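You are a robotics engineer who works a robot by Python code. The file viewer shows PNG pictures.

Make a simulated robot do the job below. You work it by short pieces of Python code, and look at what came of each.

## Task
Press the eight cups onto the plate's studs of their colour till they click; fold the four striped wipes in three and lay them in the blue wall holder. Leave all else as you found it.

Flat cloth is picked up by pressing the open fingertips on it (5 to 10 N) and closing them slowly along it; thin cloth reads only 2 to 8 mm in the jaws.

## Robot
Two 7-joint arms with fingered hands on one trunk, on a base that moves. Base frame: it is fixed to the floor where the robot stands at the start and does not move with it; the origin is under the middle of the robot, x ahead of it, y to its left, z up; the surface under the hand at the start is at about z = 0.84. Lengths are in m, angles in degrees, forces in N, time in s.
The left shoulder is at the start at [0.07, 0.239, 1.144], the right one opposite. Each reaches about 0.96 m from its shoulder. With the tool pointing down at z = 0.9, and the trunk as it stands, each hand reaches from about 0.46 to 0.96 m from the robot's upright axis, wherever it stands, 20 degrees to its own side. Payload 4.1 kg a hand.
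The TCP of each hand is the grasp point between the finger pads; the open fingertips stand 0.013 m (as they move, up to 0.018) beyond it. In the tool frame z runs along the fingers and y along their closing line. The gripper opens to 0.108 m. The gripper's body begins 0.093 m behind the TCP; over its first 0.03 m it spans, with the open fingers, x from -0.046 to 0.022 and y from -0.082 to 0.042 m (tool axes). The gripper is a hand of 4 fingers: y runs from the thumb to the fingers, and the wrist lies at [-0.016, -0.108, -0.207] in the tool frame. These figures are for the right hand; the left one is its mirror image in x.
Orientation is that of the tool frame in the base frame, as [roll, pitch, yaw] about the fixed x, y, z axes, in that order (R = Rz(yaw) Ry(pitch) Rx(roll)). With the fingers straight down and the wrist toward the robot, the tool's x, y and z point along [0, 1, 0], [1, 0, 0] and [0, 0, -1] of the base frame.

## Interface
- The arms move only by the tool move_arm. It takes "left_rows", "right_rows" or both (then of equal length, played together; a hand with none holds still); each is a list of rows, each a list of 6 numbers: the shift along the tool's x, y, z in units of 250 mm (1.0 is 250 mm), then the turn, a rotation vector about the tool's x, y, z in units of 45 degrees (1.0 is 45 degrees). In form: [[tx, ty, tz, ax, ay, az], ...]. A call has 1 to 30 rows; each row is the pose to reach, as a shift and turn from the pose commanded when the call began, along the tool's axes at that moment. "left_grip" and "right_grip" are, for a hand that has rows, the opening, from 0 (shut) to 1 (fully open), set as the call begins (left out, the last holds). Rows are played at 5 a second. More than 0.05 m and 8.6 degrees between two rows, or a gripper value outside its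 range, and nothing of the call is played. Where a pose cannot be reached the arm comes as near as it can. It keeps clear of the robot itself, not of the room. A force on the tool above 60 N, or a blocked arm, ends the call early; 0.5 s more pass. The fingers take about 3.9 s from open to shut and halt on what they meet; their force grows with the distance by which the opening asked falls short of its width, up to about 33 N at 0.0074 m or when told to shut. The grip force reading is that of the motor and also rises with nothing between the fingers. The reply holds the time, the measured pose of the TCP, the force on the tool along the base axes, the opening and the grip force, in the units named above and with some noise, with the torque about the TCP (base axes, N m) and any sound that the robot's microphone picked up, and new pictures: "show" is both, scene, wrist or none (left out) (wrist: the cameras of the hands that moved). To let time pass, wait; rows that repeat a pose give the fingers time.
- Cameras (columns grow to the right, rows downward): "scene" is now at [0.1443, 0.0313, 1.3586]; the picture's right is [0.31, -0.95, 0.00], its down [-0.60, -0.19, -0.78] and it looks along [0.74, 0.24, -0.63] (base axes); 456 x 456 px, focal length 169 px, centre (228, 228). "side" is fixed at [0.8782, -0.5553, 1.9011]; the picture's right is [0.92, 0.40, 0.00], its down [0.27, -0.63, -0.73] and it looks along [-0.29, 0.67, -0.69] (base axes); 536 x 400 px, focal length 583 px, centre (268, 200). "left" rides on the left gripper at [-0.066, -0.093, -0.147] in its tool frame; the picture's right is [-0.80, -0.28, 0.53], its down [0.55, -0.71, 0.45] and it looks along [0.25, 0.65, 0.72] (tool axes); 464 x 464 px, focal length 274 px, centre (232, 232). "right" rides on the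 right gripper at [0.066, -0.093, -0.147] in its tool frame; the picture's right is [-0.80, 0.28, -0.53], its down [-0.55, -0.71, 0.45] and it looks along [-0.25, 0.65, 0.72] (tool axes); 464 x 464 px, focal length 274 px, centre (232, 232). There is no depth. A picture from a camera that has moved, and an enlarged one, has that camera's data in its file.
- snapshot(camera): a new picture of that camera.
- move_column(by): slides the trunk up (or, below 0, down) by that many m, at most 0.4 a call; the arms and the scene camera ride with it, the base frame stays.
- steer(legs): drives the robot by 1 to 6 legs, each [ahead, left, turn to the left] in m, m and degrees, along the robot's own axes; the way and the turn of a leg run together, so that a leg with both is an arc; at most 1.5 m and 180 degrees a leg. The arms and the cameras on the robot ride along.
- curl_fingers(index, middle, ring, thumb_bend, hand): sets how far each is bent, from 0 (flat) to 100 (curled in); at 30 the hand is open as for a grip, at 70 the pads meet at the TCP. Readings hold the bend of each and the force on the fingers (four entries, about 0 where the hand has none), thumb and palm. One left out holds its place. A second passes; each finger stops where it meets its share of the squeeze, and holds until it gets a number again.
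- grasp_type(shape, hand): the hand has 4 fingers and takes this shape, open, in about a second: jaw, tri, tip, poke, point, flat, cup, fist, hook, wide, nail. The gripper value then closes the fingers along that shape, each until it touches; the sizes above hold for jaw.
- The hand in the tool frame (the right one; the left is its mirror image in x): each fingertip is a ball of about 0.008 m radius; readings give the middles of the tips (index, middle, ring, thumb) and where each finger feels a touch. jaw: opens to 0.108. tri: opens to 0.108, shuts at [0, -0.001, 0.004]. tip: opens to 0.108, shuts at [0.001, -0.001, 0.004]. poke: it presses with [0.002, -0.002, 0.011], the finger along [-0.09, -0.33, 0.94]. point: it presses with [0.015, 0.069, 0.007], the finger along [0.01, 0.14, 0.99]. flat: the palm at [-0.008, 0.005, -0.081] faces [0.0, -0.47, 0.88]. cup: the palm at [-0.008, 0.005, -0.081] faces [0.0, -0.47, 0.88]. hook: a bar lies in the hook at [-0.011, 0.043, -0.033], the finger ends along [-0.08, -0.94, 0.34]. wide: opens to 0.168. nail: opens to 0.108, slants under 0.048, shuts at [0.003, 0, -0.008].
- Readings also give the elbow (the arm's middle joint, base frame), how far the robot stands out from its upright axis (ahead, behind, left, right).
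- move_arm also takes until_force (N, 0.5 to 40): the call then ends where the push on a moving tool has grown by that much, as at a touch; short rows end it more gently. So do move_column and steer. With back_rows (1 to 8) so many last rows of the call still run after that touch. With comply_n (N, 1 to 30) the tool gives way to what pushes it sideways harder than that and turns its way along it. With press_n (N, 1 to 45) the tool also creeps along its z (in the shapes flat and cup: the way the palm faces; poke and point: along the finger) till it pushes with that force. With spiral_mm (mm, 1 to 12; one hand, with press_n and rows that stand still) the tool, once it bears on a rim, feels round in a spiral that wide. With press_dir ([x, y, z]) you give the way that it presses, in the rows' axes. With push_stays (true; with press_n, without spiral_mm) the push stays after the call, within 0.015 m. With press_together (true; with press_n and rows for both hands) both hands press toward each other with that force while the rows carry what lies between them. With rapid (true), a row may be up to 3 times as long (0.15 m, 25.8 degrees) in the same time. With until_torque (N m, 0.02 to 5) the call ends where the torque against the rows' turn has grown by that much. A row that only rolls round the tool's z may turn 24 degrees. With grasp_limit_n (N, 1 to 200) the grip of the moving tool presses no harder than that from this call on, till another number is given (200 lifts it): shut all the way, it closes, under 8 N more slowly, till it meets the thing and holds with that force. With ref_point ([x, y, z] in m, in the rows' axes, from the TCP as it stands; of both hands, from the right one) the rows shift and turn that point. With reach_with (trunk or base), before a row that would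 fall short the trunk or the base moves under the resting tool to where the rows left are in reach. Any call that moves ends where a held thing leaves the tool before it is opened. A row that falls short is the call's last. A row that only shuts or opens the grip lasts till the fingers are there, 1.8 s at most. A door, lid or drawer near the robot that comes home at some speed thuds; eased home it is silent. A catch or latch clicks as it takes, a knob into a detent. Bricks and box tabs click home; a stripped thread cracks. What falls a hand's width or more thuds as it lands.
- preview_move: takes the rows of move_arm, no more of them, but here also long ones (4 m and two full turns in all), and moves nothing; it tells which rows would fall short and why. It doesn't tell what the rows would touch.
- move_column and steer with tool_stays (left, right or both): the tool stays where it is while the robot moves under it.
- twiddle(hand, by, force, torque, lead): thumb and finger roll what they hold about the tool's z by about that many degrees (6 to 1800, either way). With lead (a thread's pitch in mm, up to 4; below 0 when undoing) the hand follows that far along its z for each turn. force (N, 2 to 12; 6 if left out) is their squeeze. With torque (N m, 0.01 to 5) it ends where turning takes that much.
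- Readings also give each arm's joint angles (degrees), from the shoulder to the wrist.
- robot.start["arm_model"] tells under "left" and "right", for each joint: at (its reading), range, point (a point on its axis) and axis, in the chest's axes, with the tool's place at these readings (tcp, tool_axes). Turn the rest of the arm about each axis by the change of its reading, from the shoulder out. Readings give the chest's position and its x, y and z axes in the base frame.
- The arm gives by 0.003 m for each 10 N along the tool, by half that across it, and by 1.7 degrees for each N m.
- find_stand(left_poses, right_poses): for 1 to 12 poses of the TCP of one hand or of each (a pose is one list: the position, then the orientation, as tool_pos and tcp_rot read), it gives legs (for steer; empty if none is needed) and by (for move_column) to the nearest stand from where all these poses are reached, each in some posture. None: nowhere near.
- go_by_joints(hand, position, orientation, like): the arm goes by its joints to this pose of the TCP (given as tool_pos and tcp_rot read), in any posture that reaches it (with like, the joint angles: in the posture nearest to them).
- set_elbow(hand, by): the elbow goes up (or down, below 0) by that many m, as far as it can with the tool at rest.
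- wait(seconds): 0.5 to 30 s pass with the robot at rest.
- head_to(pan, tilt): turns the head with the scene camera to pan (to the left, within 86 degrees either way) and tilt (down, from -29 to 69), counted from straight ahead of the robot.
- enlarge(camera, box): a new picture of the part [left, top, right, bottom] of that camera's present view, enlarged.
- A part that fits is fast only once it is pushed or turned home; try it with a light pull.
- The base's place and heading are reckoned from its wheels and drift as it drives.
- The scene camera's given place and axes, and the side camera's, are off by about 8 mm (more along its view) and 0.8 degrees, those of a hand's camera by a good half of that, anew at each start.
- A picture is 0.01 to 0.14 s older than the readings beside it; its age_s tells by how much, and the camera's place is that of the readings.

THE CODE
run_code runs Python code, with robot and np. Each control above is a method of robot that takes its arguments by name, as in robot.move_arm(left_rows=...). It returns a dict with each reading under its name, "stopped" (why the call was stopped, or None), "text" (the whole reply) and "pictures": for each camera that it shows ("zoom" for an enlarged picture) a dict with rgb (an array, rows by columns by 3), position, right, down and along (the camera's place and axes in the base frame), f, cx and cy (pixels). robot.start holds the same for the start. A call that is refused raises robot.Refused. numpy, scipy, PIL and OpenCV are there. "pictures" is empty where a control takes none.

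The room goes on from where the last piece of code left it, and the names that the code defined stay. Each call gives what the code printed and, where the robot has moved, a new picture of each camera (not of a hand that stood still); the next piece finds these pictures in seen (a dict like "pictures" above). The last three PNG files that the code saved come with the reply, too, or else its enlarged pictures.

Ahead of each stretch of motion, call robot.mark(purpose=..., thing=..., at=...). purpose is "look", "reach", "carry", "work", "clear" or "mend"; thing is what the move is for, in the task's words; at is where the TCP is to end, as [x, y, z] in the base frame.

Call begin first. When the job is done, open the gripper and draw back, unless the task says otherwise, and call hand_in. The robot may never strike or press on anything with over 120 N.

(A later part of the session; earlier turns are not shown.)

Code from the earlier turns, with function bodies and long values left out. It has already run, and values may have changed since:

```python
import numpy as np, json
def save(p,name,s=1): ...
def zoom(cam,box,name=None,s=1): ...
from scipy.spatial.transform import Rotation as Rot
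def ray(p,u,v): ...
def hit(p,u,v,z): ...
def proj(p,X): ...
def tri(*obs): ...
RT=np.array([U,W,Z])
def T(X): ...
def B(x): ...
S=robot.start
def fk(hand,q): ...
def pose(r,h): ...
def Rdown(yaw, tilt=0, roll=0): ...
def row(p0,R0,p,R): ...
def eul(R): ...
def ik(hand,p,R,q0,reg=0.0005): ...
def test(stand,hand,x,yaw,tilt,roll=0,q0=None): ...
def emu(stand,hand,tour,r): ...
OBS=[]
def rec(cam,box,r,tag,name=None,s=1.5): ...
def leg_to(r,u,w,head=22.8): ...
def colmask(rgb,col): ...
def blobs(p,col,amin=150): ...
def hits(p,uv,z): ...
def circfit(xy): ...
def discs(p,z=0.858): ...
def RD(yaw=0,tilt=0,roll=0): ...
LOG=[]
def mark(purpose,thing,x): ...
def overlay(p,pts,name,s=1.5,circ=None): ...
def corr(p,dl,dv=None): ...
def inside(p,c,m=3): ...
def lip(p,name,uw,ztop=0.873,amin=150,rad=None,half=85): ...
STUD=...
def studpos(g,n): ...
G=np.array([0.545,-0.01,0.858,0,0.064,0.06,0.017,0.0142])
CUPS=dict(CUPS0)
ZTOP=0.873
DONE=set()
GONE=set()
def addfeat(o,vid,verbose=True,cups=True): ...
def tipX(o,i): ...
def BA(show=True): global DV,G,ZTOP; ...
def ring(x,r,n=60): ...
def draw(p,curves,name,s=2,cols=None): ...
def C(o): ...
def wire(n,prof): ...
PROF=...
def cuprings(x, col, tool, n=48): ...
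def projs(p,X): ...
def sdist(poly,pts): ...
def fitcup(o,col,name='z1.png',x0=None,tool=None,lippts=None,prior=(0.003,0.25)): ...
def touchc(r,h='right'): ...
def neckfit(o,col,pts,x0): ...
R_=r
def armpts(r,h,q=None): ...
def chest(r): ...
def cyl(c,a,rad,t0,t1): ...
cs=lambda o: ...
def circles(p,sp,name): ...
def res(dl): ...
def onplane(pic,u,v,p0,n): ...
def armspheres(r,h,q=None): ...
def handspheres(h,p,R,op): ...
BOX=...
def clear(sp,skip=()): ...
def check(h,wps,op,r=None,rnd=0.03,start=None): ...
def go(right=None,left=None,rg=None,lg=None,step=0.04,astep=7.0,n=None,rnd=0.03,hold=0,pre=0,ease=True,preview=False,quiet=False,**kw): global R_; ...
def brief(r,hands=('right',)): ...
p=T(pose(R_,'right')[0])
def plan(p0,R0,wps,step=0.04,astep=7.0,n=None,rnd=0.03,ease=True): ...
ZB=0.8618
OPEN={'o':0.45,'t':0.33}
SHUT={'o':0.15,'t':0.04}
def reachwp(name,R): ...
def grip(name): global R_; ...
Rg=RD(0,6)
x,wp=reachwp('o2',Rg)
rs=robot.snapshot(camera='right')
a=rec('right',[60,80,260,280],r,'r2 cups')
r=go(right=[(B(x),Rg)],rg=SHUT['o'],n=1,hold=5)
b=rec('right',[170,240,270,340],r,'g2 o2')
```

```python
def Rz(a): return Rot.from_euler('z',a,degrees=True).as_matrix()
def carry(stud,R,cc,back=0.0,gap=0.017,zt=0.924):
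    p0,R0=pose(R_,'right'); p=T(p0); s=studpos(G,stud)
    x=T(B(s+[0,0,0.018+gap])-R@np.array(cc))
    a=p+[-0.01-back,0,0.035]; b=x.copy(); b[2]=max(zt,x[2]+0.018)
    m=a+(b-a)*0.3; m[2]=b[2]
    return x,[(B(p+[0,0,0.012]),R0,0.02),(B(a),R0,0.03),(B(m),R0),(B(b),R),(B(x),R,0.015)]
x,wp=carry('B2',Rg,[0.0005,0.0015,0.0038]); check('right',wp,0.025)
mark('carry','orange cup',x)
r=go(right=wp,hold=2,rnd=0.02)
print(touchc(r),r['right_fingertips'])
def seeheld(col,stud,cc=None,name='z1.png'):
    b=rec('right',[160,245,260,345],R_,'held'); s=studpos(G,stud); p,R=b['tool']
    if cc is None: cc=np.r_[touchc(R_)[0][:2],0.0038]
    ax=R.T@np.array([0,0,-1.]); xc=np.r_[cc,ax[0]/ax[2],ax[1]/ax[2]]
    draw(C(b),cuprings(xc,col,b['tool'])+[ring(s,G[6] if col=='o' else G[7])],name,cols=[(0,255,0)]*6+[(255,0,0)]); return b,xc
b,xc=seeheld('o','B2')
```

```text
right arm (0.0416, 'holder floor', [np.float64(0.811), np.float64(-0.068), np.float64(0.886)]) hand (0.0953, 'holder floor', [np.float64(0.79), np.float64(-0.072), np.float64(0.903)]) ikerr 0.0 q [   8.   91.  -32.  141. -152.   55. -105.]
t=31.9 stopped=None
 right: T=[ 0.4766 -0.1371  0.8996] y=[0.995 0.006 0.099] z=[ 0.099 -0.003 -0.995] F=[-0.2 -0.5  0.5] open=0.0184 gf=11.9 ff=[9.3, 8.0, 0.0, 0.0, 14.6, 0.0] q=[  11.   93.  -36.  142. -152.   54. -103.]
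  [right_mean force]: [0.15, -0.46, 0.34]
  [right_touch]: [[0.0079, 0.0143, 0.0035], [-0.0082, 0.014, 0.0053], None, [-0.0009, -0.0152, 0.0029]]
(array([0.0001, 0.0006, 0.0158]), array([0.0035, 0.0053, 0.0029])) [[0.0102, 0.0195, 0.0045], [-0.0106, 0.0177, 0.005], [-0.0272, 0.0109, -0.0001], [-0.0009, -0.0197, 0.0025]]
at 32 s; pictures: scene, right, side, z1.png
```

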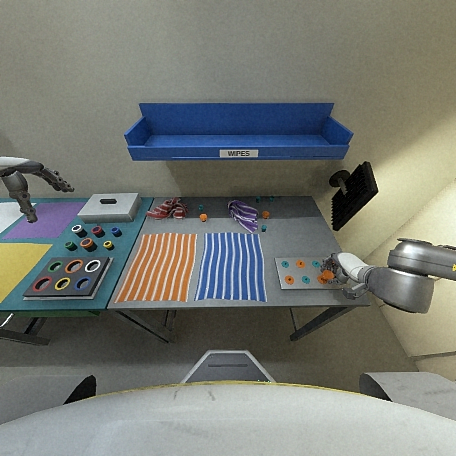

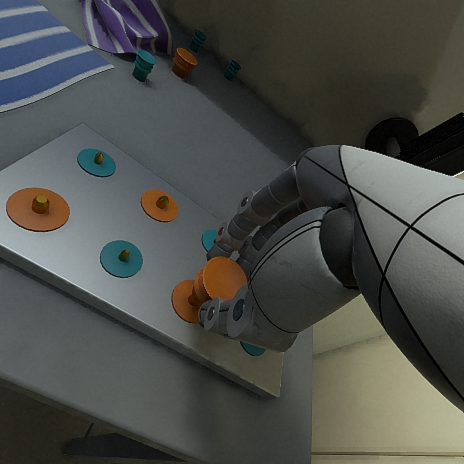

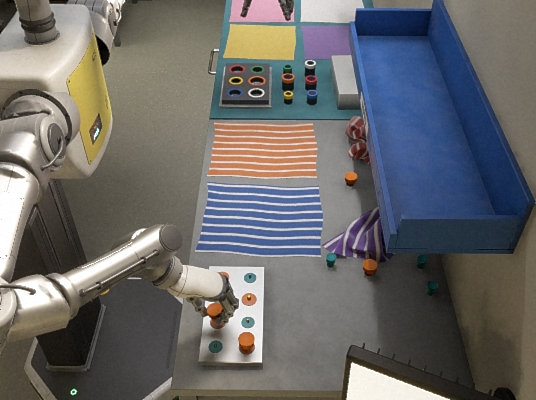

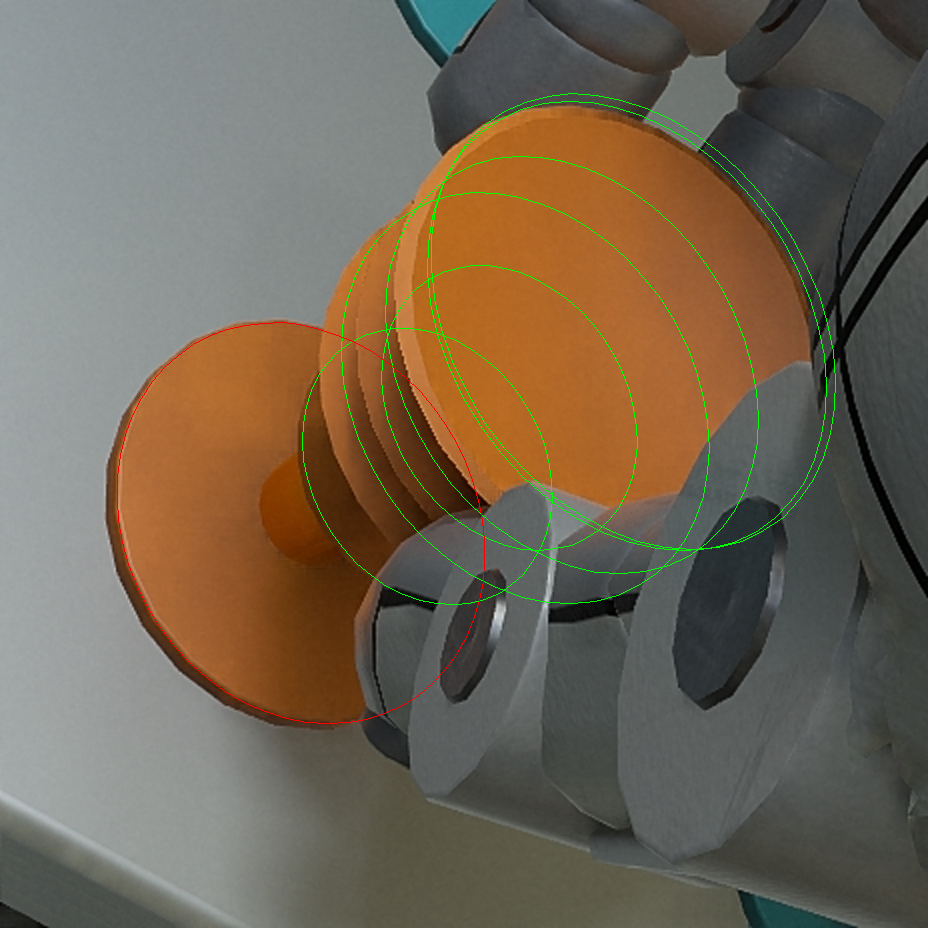

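```python
from scipy.ndimage import map_coordinates, gaussian_filter, binary_dilation
from scipy.optimize import minimize
def edgefit(o,col,x0=(0.0005,0.001,0.0038,0,0),name='z1.png',extra=None,sig=(0.002,0.002,0.0012,0.15,0.2)):
    p=C(o); img=np.asarray(o['rgb']).astype(float); lg=np.log(img+12)
    near=binary_dilation(colmask(img,col),iterations=4).astype(float)
    near=gaussian_filter(near,1.5)
    a=np.linspace(0,2*np.pi,49); cam=o['tool'][1].T@(p['position']-o['tool'][0])
    x0=np.array(x0,float); sig=np.array(sig)
    def samples(x):
        rg=[projs(p,r_) for r_ in cuprings(x,col,o['tool'])]
        P=[];N=[];Wt=[]
        for k,wt in ((0,1.0),(2,1.0),(3,1.0),(5,1.5)):
            q=rg[k][:-1]; t=np.roll(q,-1,0)-np.roll(q,1,0); n=np.c_[t[:,1],-t[:,0]]/np.linalg.norm(t,axis=1)[:,None]
            vis=np.ones(len(q),bool)
            for j in {0:[],2:[0],3:[0,2],5:[0,2,3]}[k]: vis&=sdist(rg[j],q)>2
            if k==5: vis&=sdist(rg[4],q)>1
            P.append(q[vis]);N.append(n[vis]);Wt.append(np.full(vis.sum(),wt))
        return np.concatenate(P),np.concatenate(N),np.concatenate(Wt)
    Gs={}
    for sg in (3,1.3):
        Gs[sg]=[(gaussian_filter(lg[...,c],sg,order=(0,1))*sg,gaussian_filter(lg[...,c],sg,order=(1,0))*sg) for c in range(3)]
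    def score(x,sg):
        P,N,Wt=samples(x); co=[P[:,1]-0.5,P[:,0]-0.5]
        g=np.sqrt(sum((map_coordinates(gx,co,order=1)*N[:,0]+map_coordinates(gy,co,order=1)*N[:,1])**2 for gx,gy in Gs[sg]))
        g=np.tanh(g/0.06)*map_coordinates(near,co,order=1)
        return -(g*Wt).sum()+0.7*(((x-x0)/sig)**2).sum()
    rng=np.random.default_rng(0); X=x0+rng.normal(size=(500,5))*sig*0.8
    X=X[np.argsort([score(x,3) for x in X])[:8]]; out=[]
    for x in X:
        for sg in (3,1.3):
            s=minimize(lambda y:score(y*sig,sg),x/sig,method='Nelder-Mead',options=dict(maxfev=250,initial_simplex=x/sig+np.r_[np.zeros((1,5)),np.eye(5)*0.1*sg])); x=s.x*sig
        out.append((s.fun,x))
    out.sort(key=lambda t:t[0])
    for f,x in out[:3]: print(round(f,1),x[:3],np.degrees(np.arctan(x[3:])).round(1))
    x=out[0][1]; draw(p,cuprings(x,col,o['tool'])+(extra or []),name); return x
xc=edgefit(b,'o')
b1=[o for o in OBS if o['tag']=='a1 cup'][0]; edgefit(b1,'o',name='z2.png')
a=rec('right',[0,130,200,330],r,'a2 studs'); addfeat(a,'a2',cups=False)
```

```text
-74.3 [ 0.0007 -0.      0.005 ] [-2.1 -0.8]
-74.3 [ 0.0007 -0.      0.005 ] [-2.1 -0.9]
-74.3 [ 0.0007 -0.      0.005 ] [-2.1 -0.8]
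-73.7 [0.0013 0.0015 0.0049] [-0.7  0.7]
-73.7 [0.0013 0.0015 0.005 ] [-0.7  0.7]
-73.6 [0.0013 0.0015 0.005 ] [-0.7  0.8]
a2 studs B2 [ 0.4787 -0.135   0.8601]
a2 studs A1 [ 0.5427 -0.0751  0.8601]
a2 studs B0 [ 0.4789 -0.0151  0.8601]
a2 studs B1 [ 0.4789 -0.0751  0.8601]
a2 studs A0 [ 0.5428 -0.0151  0.8601]
at 32 s; pictures: z1.png, z2.png
```

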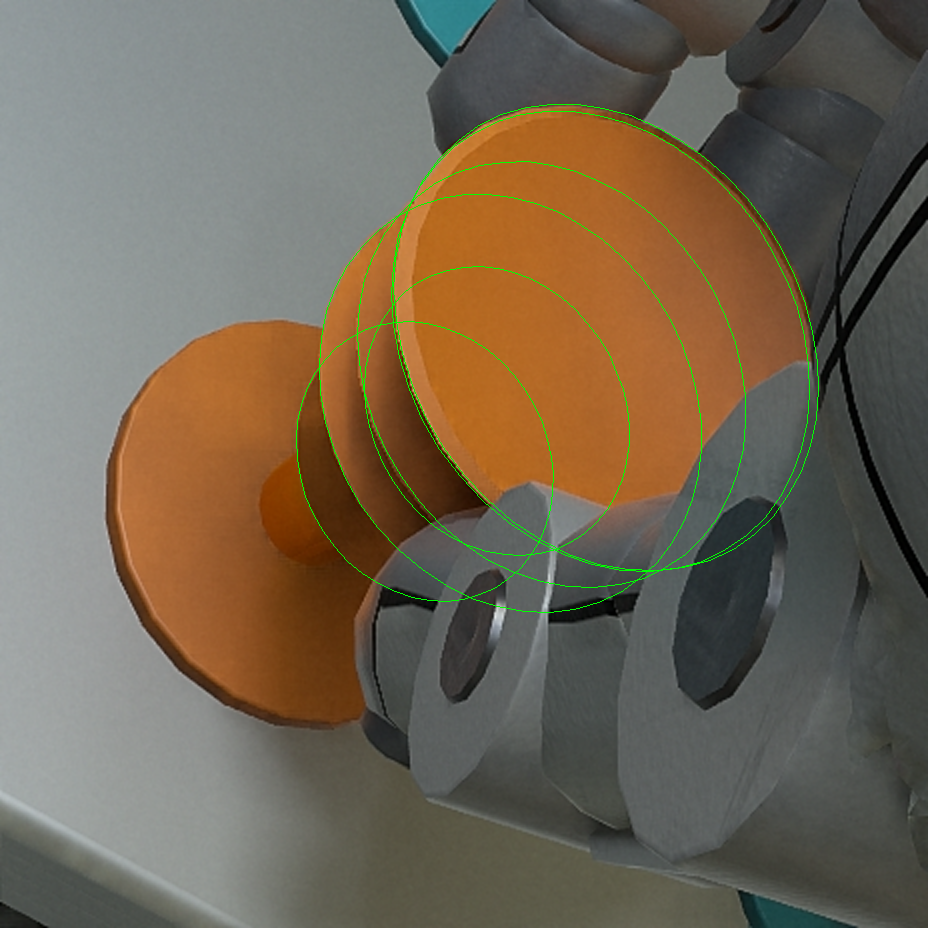

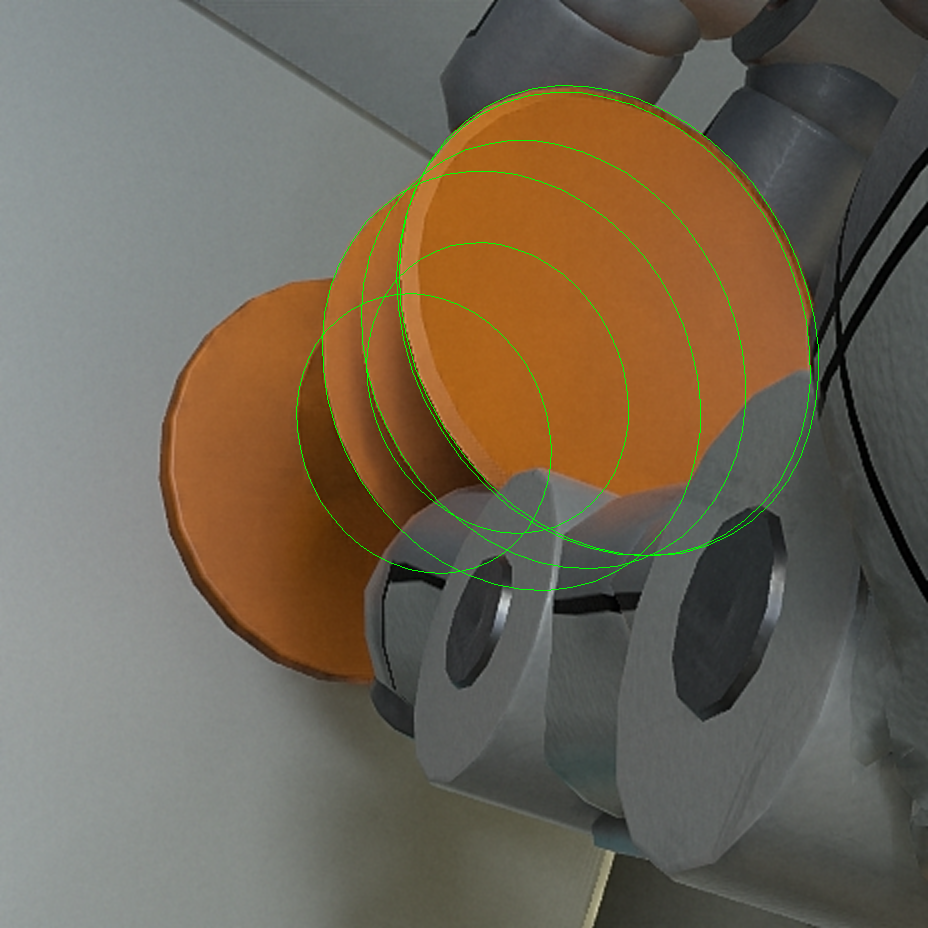

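```python
def upright(xc,R):
    ax=R@np.array([xc[3],xc[4],1.]); ax/=np.linalg.norm(ax); v=np.cross(ax,[0,0,-1.])
    return Rot.from_rotvec(v/max(np.linalg.norm(v),1e-9)*np.arcsin(np.linalg.norm(v))).as_matrix()@R
def seat(stud,xc,force=20,pull=True,dxy=(0,0)):
    global R_
    p0,R0=pose(R_,'right'); R=upright(xc,R0); s=studpos(G,stud)+[dxy[0],dxy[1],0]
    x=B(s+[0,0,0.018+0.0135])-R@xc[:3]
    thing=('orange' if STUD[stud][2]=='o' else 'teal')+' cup'
    mark('work',thing,T(x)-[0,0,0.013])
    ang=np.degrees(Rot.from_matrix(R0.T@R).magnitude())
    go(right=[(x,R)],n=max(2,int(ang/3)+1),ease=False)
    dn=[float(v) for v in pose(R_,'right')[1].T@np.array([0,0,-1.])]
    R_=robot.move_arm(right_rows=[[0]*6]*8,press_n=force,press_dir=dn); brief(R_)
    p,R1=pose(R_,'right'); h=(p+R1@xc[:3])[2]-0.018-G[2]; print('neck over plate',round(h,4))
    ok='snap' in str(R_.get('heard',''))
    if ok and pull:
        R_=robot.move_arm(right_rows=[[0]*6]*4,press_n=3,press_dir=[-v for v in dn]); brief(R_)
        p,R1=pose(R_,'right'); print('neck over plate',round((p+R1@xc[:3])[2]-0.018-G[2],4)); DONE.add(stud)
    return ok
BA(False); print(G)
seat('B2',xc)
b=rec('right',[160,245,260,345],R_,'p2'); s=studpos(G,'B2')
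draw(C(b),[ring(s+[0,0,0.029-dz],rr) for dz,rr in PROF['o']]+[ring(s,0.017)],'z1.png')
```

```text
[ 0.5429 -0.0153  0.8599 -0.0003  0.0639  0.0599  0.0169  0.0143]
t=32.8 stopped=None
 right: T=[ 0.4794 -0.1363  0.8965] y=[ 1.    -0.001  0.017] z=[ 0.017  0.035 -0.999] F=[-0.7 -0.7  0.9] open=0.0192 gf=14.8 ff=[11.0, 8.9, 0.1, 0.1, 15.2, 0.1] q=[  14.   93.  -38.  138. -143.   51. -108.]
  [right_touch]: [[0.0079, 0.0143, 0.0041], [-0.0069, 0.0138, 0.0047], None, [-0.001, -0.0154, 0.0032]]
t=34.9 stopped=None
 right: T=[ 0.4797 -0.1356  0.8805] y=[1.    0.003 0.024] z=[ 0.024  0.035 -0.999] F=[-0.5 -4.  21. ] open=0.0208 gf=20.1 ff=[14.9, 12.5, 0.0, 0.0, 23.2, 0.1] q=[  13.   91.  -38.  136. -146.   51. -108.]
  [right_mean force]: [0.66, -1.77, 10.77]
  [right_touch]: [[0.0072, 0.0148, 0.0036], [-0.0079, 0.014, 0.0043], None, [-0.0016, -0.0155, 0.0023]]
  [heard]: snap
neck over plate -0.0024
t=36.2 stopped=None
 right: T=[ 0.4797 -0.136   0.8837] y=[1.    0.001 0.019] z=[ 0.019  0.037 -0.999] F=[ 0.4  1.9 -7.9] open=0.018 gf=10.5 ff=[8.9, 6.7, 0.1, 0.0, 11.3, 0.1] q=[  13.   92.  -38.  137. -146.   51. -108.]
  [right_mean force]: [-0.24, 0.41, -1.65]
  [right_touch]: [[0.0076, 0.0148, 0.0041], [-0.0082, 0.0144, 0.0047], None, [-0.0008, -0.015, 0.0029]]
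neck over plate 0.0008
at 36 s; pictures: scene, right, side, z1.png
```

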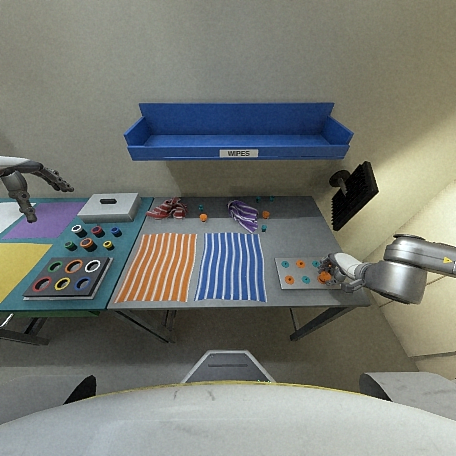

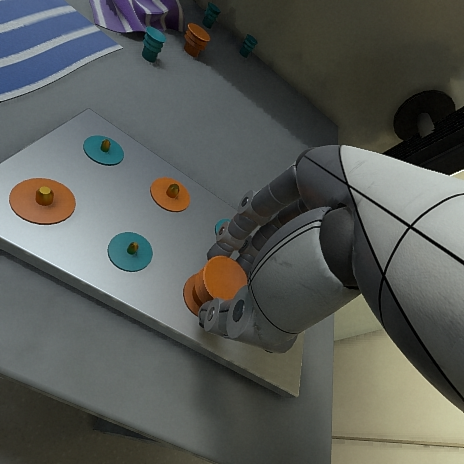

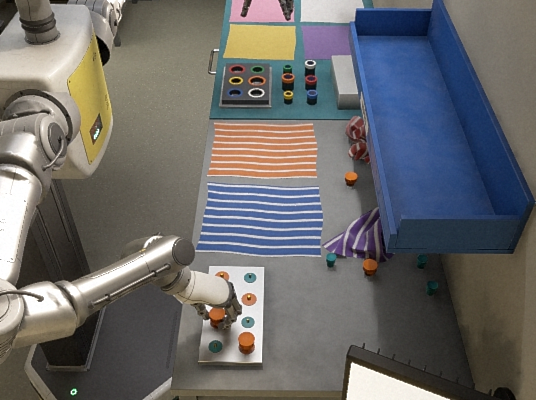

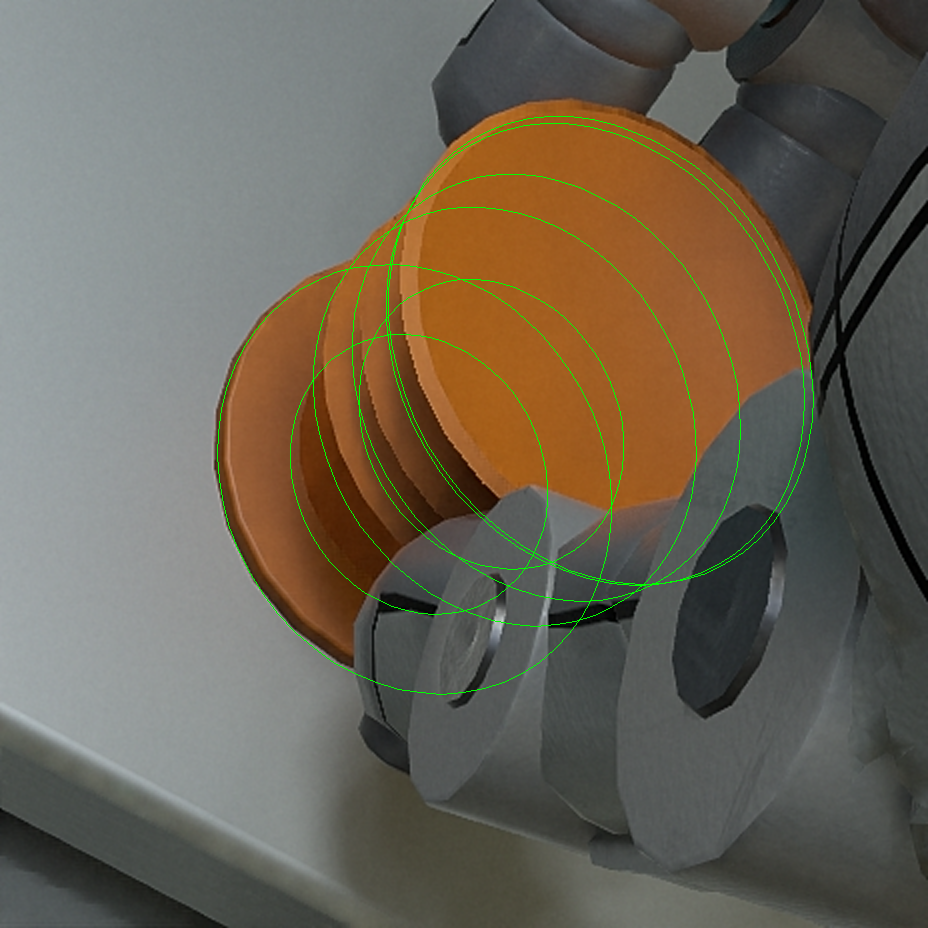

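```python
def release(name_next,col_prev):
    global R_
    mark('clear',('orange' if col_prev=='o' else 'teal')+' cup',T(pose(R_,'right')[0]))
    op=max(OPEN[name_next[0]] if name_next else 0,0.38 if col_prev=='o' else 0.3)
    R_=robot.move_arm(right_rows=[[0,0,0.008,0,0,0]]*2,right_grip=op); brief(R_)
def fetch(name,Rg,wp=None,x=None):
    global R_
    thing=('orange' if name[0]=='o' else 'teal')+' cup'
    if wp is None: x,wp=reachwp(name,Rg)
    mark('reach',thing,x)
    go(right=wp,rg=OPEN[name[0]],rnd=0.02)
    b=rec('right',[170,240,270,340],R_,'reach '+name); draw(C(b),wire(name,PROF[name[0]]),'z2.png')
    l=lip(C(b),name,CUPS[name],ZTOP); print('seen',l['xy'] if l else None,'model',CUPS[name],'aim',x)
    return x,l
release('t1','o')
Rg=RD(8,0); x,wp=reachwp('t1',Rg); check('right',wp,0.04)
x,l=fetch('t1',Rg)
```

```text
t=37.1 stopped=None
 right: T=[ 0.4797 -0.1358  0.8843] y=[ 1.    -0.001  0.019] z=[ 0.019  0.035 -0.999] F=[-0.8 -0.   1.1] open=0.0272 gf=0.1 ff=[0.0, 0.1, 0.0, 0.0, 0.1, 0.0] q=[  13.   92.  -38.  137. -145.   51. -108.]
right arm (0.0789, 'holder floor', [np.float64(0.726), np.float64(0.039), np.float64(0.893)]) hand (0.1281, 'holder floor', [np.float64(0.716), np.float64(0.038), np.float64(0.908)]) ikerr 0.0 q [  48.   48.  -50.   96. -139.   66. -135.]
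t=40.5 stopped=None
 right: T=[0.7277 0.0395 0.866 ] y=[0.99  0.139 0.002] z=[ 0.001  0.004 -1.   ] F=[-0.5  0.   0.4] open=0.0348 gf=0.1 ff=[0.0, 0.1, 0.0, 0.0, 0.1, 0.0] q=[  47.   49.  -49.   97. -139.   66. -134.]
seen [0.7302 0.0397 0.8715] model [0.729  0.0394] aim [0.7279 0.0388 0.8656]
at 40 s; pictures: scene, right, side, z2.png
```

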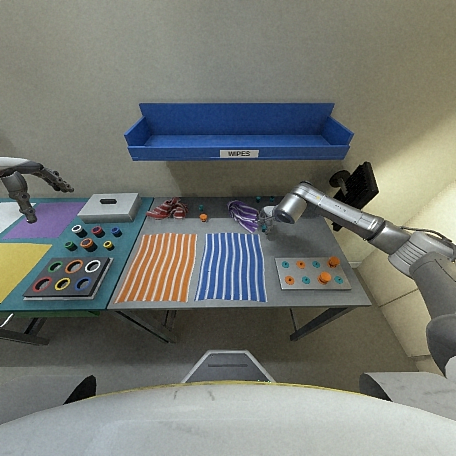

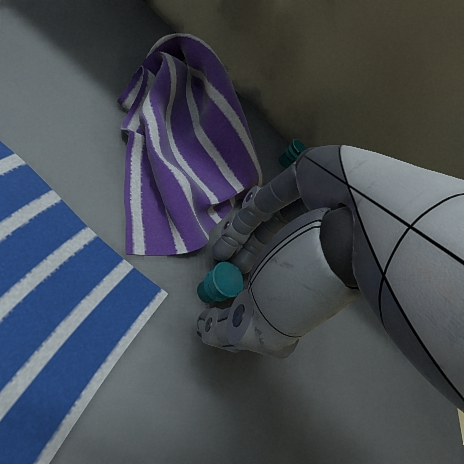

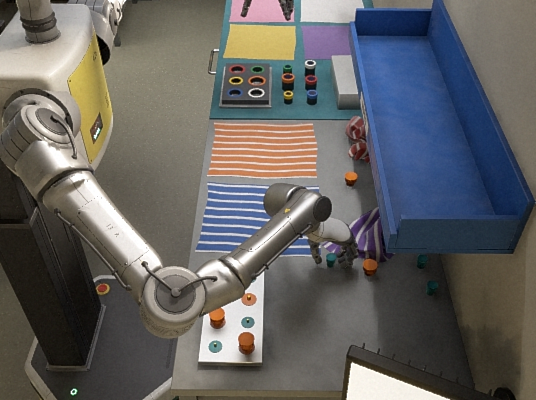

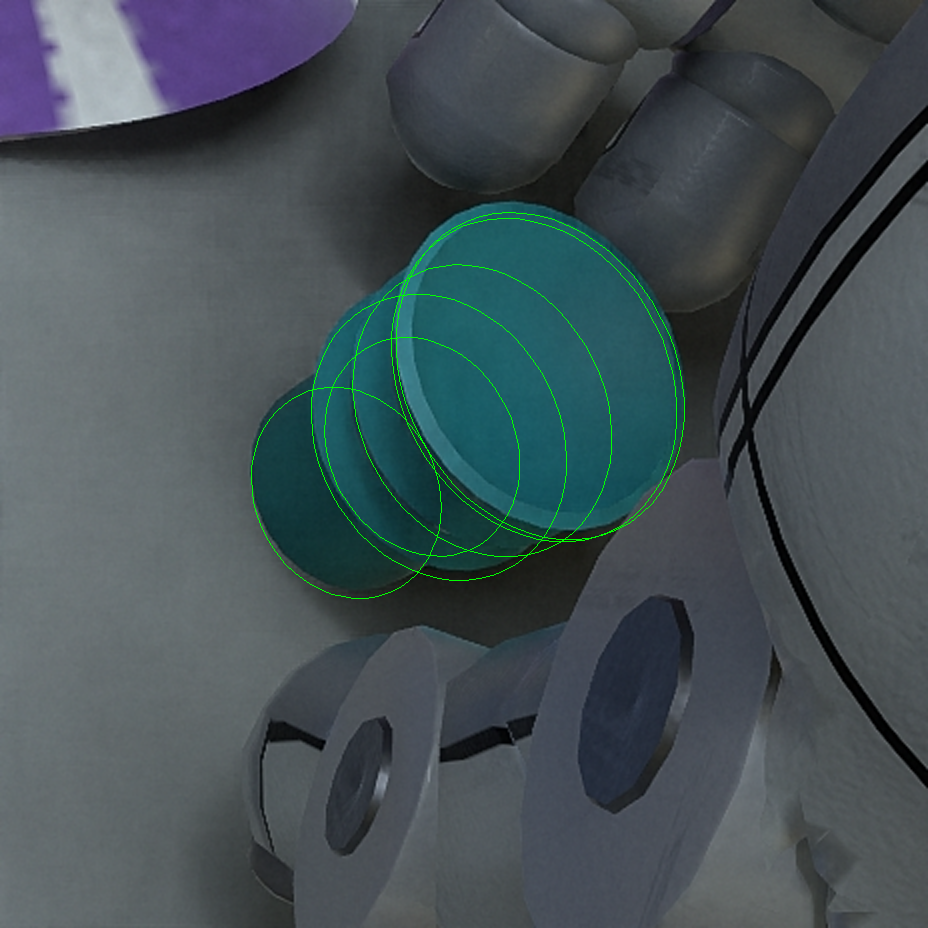

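```python
def close(name,x,Rg,l=None,hold=4):
    if l is not None and np.linalg.norm(l['xy'][:2]-CUPS[name])<0.005: x=x+np.r_[l['xy'][:2]-CUPS[name],0]*0.7
    go(right=[(B(x),Rg)],rg=SHUT[name[0]],n=1,hold=hold); GONE.add(name)
    t=R_.get('right_touch',[None]*4)
    ok=all(t[i] is not None for i in (0,1,3))
    print(touchc(R_) if ok else 'touch missing',R_['right_fingertips']); return ok
ok=close('t1',x,Rg,l)
if ok:
    Rs=RD(12,0); x,wp=carry('B1',Rs,[0.0005,0.0015,0.0045]); print(go(right=wp,preview=True))
    mark('carry','teal cup',x)
    r=go(right=wp,hold=1,rnd=0.02); print(touchc(r),r['right_fingertips'])
    b,xc=seeheld('t','B1'); xc=edgefit(b,'t',x0=np.r_[xc[:2],0.0045,0,0],extra=[ring(studpos(G,'B1'),G[7])])
```

```text
t=41.9 stopped=None
 right: T=[0.7286 0.0389 0.8655] y=[ 0.99   0.139 -0.   ] z=[ 0.    -0.002 -1.   ] F=[0.  0.6 0.6] open=0.0084 gf=29.0 ff=[23.3, 0.3, 0.1, 0.0, 24.2, 0.0] q=[  47.   49.  -49.   97. -139.   66. -135.]
  [right_mean force]: [0.02, 0.55, 0.62]
  [right_touch]: [[0.0133, 0.0129, 0.0044], None, None, [0.0041, 0.002, 0.001]]
touch missing [[0.0167, 0.0161, 0.0054], [-0.0109, 0.0034, -0.0007], [-0.0266, 0.0097, 0.0005], [0.0027, -0.0031, -0.0012]]
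at 42 s; pictures: scene, right, side
```

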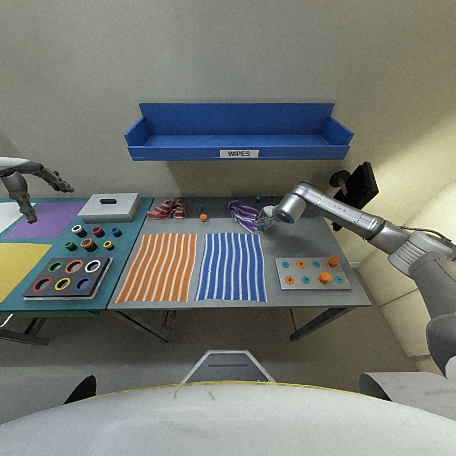

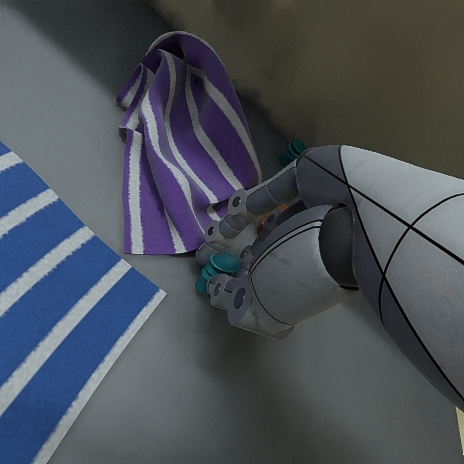

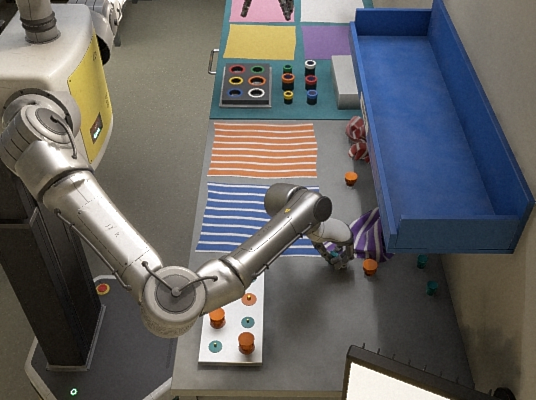

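```python
b=rec('right',[160,220,270,330],R_,'g3','z1.png',2)
zs=rec('side',[305,225,385,285],R_,'g3 side','z2.png',1.7)
zc=rec('scene',[240,195,300,255],R_,'g3 scene','z3.png',1.7)
print(R_['text'])
```

```text
time_s: 41.9
left_tool_pos: [0.2629, 0.8428, 1.1515]
left_tcp_rot: [-179.8, 0.1, 112.5]
left_ft_force: [-1.4, 0.8, -0.6]
left_mean force: [-1.38, 0.84, -0.58]
left_moment: [-0.1, -0.3, -0.01]
left_opening: 0.1076
left_grip_force: 0.1
left_shape: jaw
left_bend: [30.0, 30.0, 30.0, 30.0]
left_finger forces: [0.0, 0.1, 0.0, 0.0, 0.0, 0.0]
left_fingertips: [[-0.0085, 0.0614, 0.0035], [0.0098, 0.0611, 0.0039], [0.028, 0.0617, 0.0], [0.006, -0.0612, 0.002]]
left_joint angles: [-1.0, 85.0, 22.7, 132.8, 76.7, -81.4, 41.1]
left_elbow: [-0.159, 0.837, 1.221]
right_tool_pos: [0.6566, 0.3182, 0.8655]
right_tcp_rot: [-180.0, 0.1, 120.8]
right_ft_force: [-0.2, 0.6, 0.6]
right_mean force: [0.02, 0.55, 0.62]
right_moment: [-0.24, 0.12, 0.02]
right_opening: 0.0084
right_grip_force: 29.0
right_shape: jaw
right_bend: [61.0, 72.0, 69.0, 68.0]
right_finger forces: [23.3, 0.3, 0.1, 0.0, 24.2, 0.0]
right_fingertips: [[0.0167, 0.0161, 0.0054], [-0.0109, 0.0034, -0.0007], [-0.0266, 0.0097, 0.0005], [0.0027, -0.0031, -0.0012]]
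right_touch: [[0.0133, 0.0129, 0.0044], -, -, [0.0041, 0.002, 0.001]]
right_joint angles: [47.0, 48.6, -49.0, 96.8, -139.1, 65.9, -134.6]
right_elbow: [0.492, -0.077, 1.095]
right joints allow a turn about the tool's z of: [330.0, -20.0]
trunk travel left (down, up): [-0.748, 0.192]
robot x, y, heading: [-0.0112, 0.2288, 22.5]
stands out: [0.71, 0.29, 0.7, 0.55]
chest position: [-0.0073, 0.2286, 1.2419]
chest axes: [[0.9241, 0.3822, -0.0033], [-0.3822, 0.9241, -0.001], [0.0026, 0.0022, 1.0]]
head pan, tilt: [-0.1, 48.0]
at 42 s; pictures: z1.png, z2.png, z3.png
```

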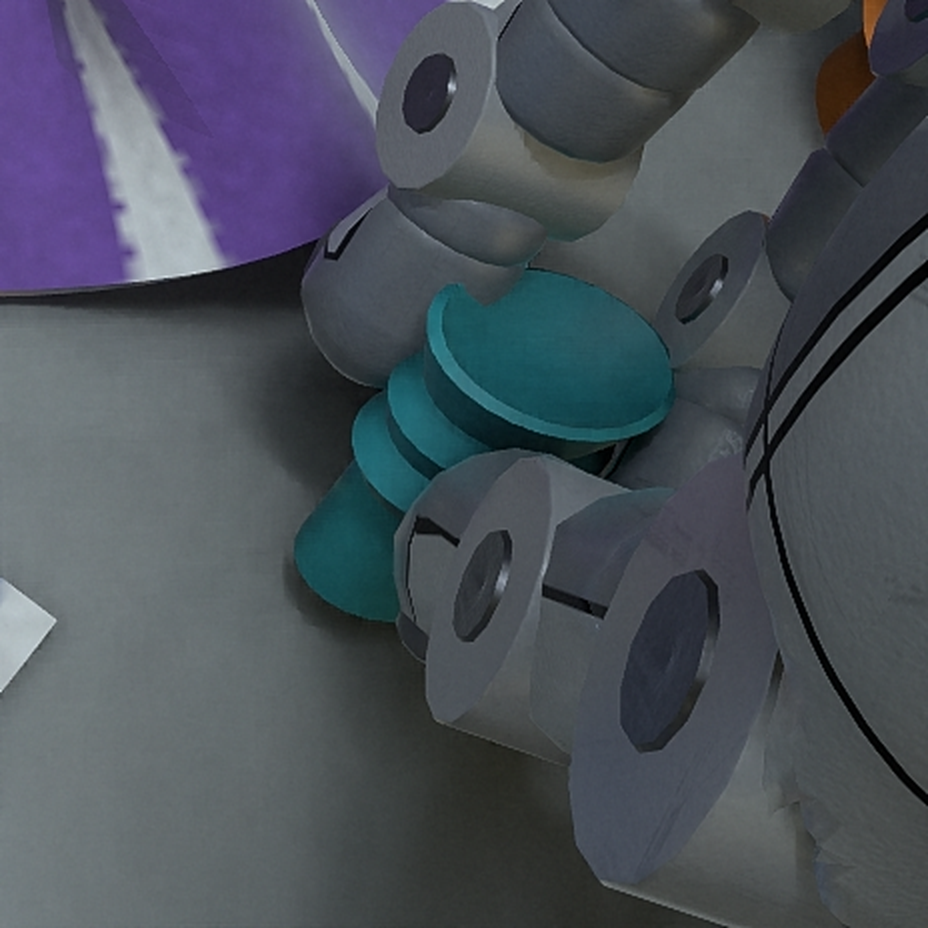

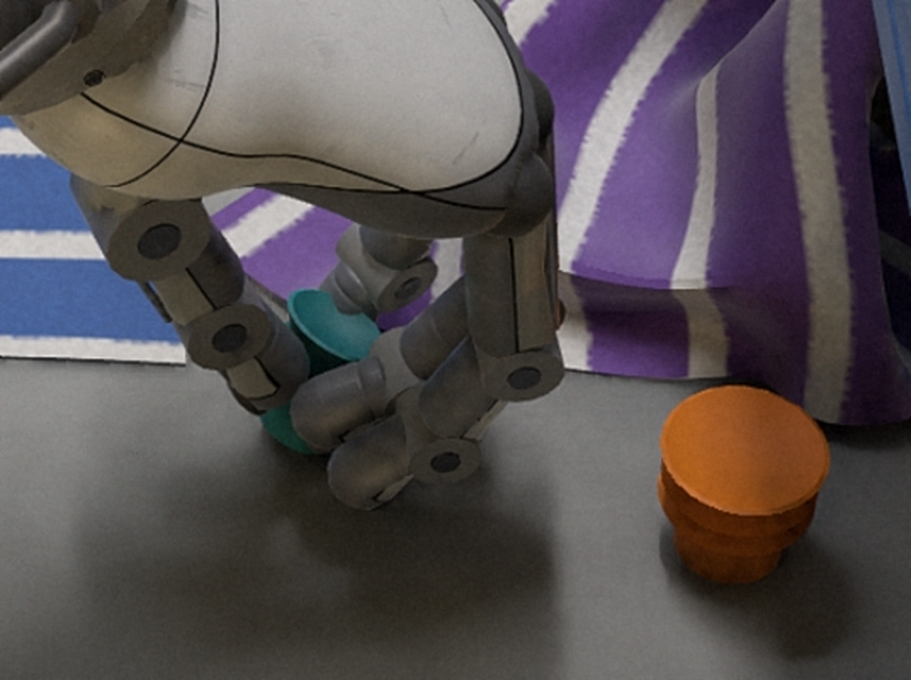

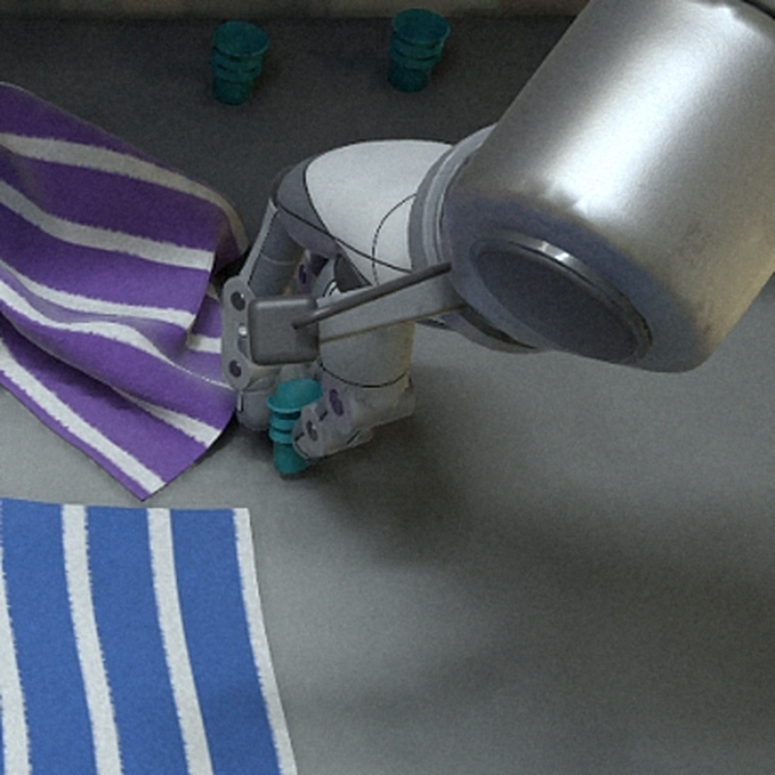

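```python
mark('mend','teal cup',T(pose(R_,'right')[0]))
R_=robot.move_arm(right_rows=[[0]*6]*4,right_grip=0.29); brief(R_); print(R_['right_fingertips'])
b=rec('right',[160,230,260,330],R_,'m3'); draw(C(b),wire('t1',PROF['t']),'z1.png')
l=lip(C(b),'t1',CUPS['t1'],ZTOP); print(l['xy'] if l else None)
```

```text
t=44.2 stopped=None
 right: T=[0.7286 0.0389 0.8655] y=[ 0.99   0.139 -0.   ] z=[ 0.    -0.002 -1.   ] F=[0.  0.9 0.7] open=0.0332 gf=0.1 ff=[36.1, 33.9, 0.1, 0.1, 0.1, 0.0] q=[  47.   49.  -49.   97. -139.   66. -135.]
  [right_mean force]: [-0.14, 0.71, 0.51]
  [right_touch]: [[0.0062, 0.0278, 0.0055], [-0.0065, 0.0238, 0.003], None, None]
[[0.0095, 0.03, 0.0047], [-0.0124, 0.0198, 0.0033], [-0.0269, 0.0238, -0.0001], [-0.0011, -0.0225, 0.0033]]
[0.7478 0.0424 0.8715]
at 45 s; pictures: scene, right, side, z1.png
```

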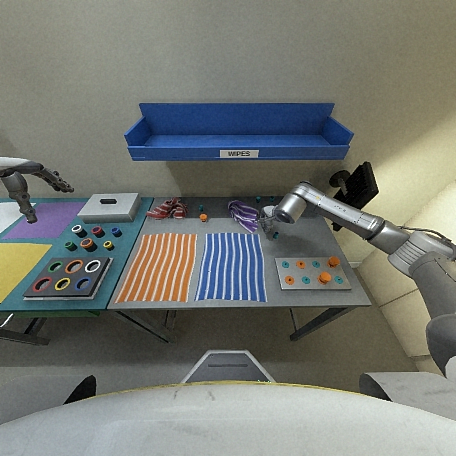

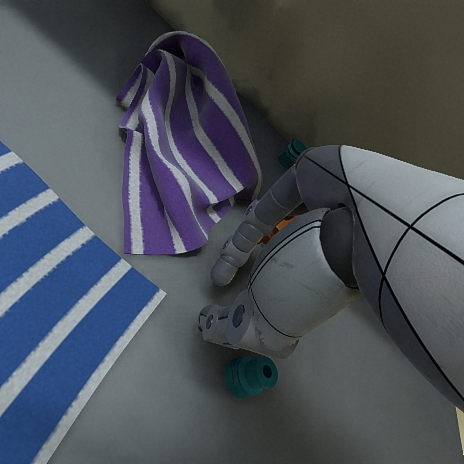

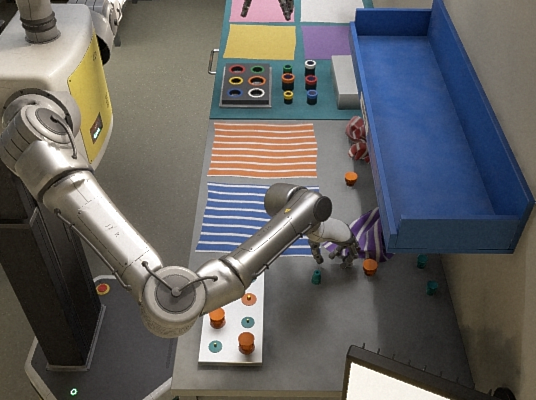

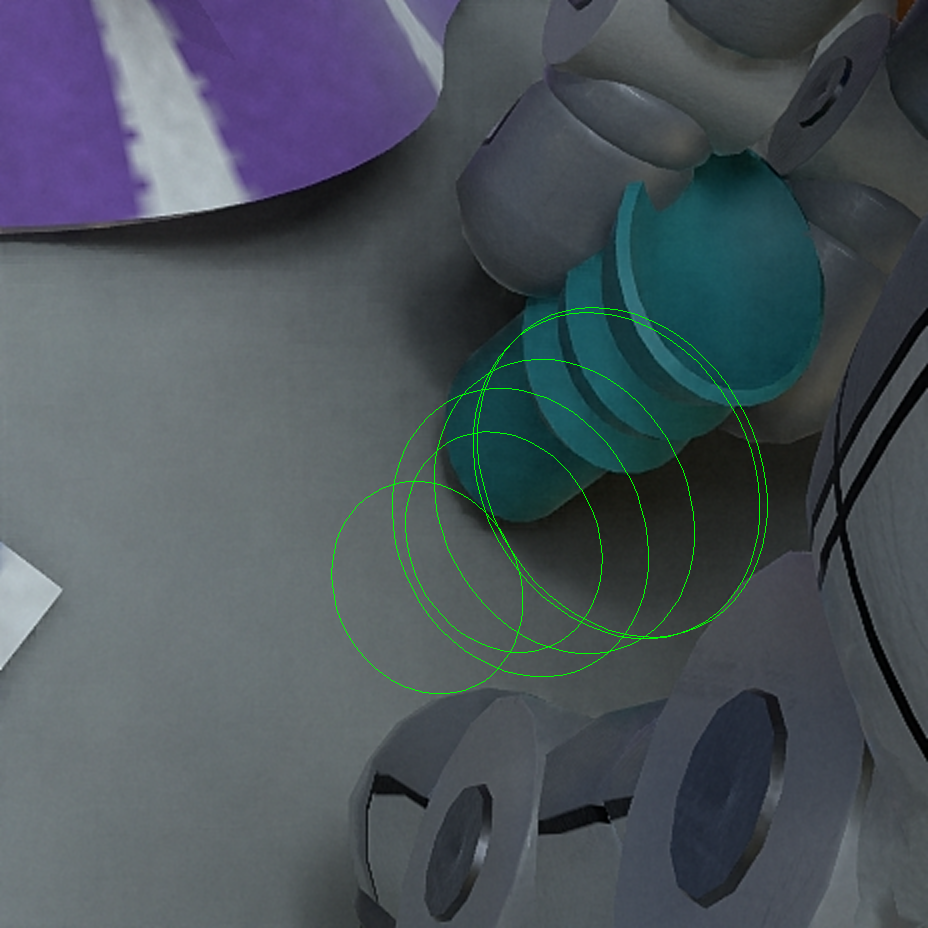

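```python
R_=robot.wait(seconds=0.5); brief(R_); print(R_['right_fingertips'])
b=rec('right',[205,330,295,420],R_,'m4','z1.png',1.7)
zs=rec('side',[200,235,400,365],R_,'m4 side','z2.png',2)
zc=rec('scene',[240,185,360,305],R_,'m4 scene','z3.png',2)
```

```text
t=45.3 stopped=None
 right: T=[0.7286 0.0389 0.8656] y=[ 0.99   0.139 -0.   ] z=[ 0.    -0.002 -1.   ] F=[0.  0.9 0.6] open=0.032 gf=0.1 ff=[0.0, 0.0, 0.0, 0.0, 0.1, 0.0] q=[  47.   49.  -49.   97. -139.   66. -135.]
  [right_mean force]: [-0.2, 0.76, 0.57]
[[0.007, 0.0227, 0.0041], [-0.0097, 0.0225, 0.0037], [-0.0269, 0.0238, -0.0001], [-0.0011, -0.0225, 0.0033]]
at 45 s; pictures: scene, side, z1.png, z2.png, z3.png
```

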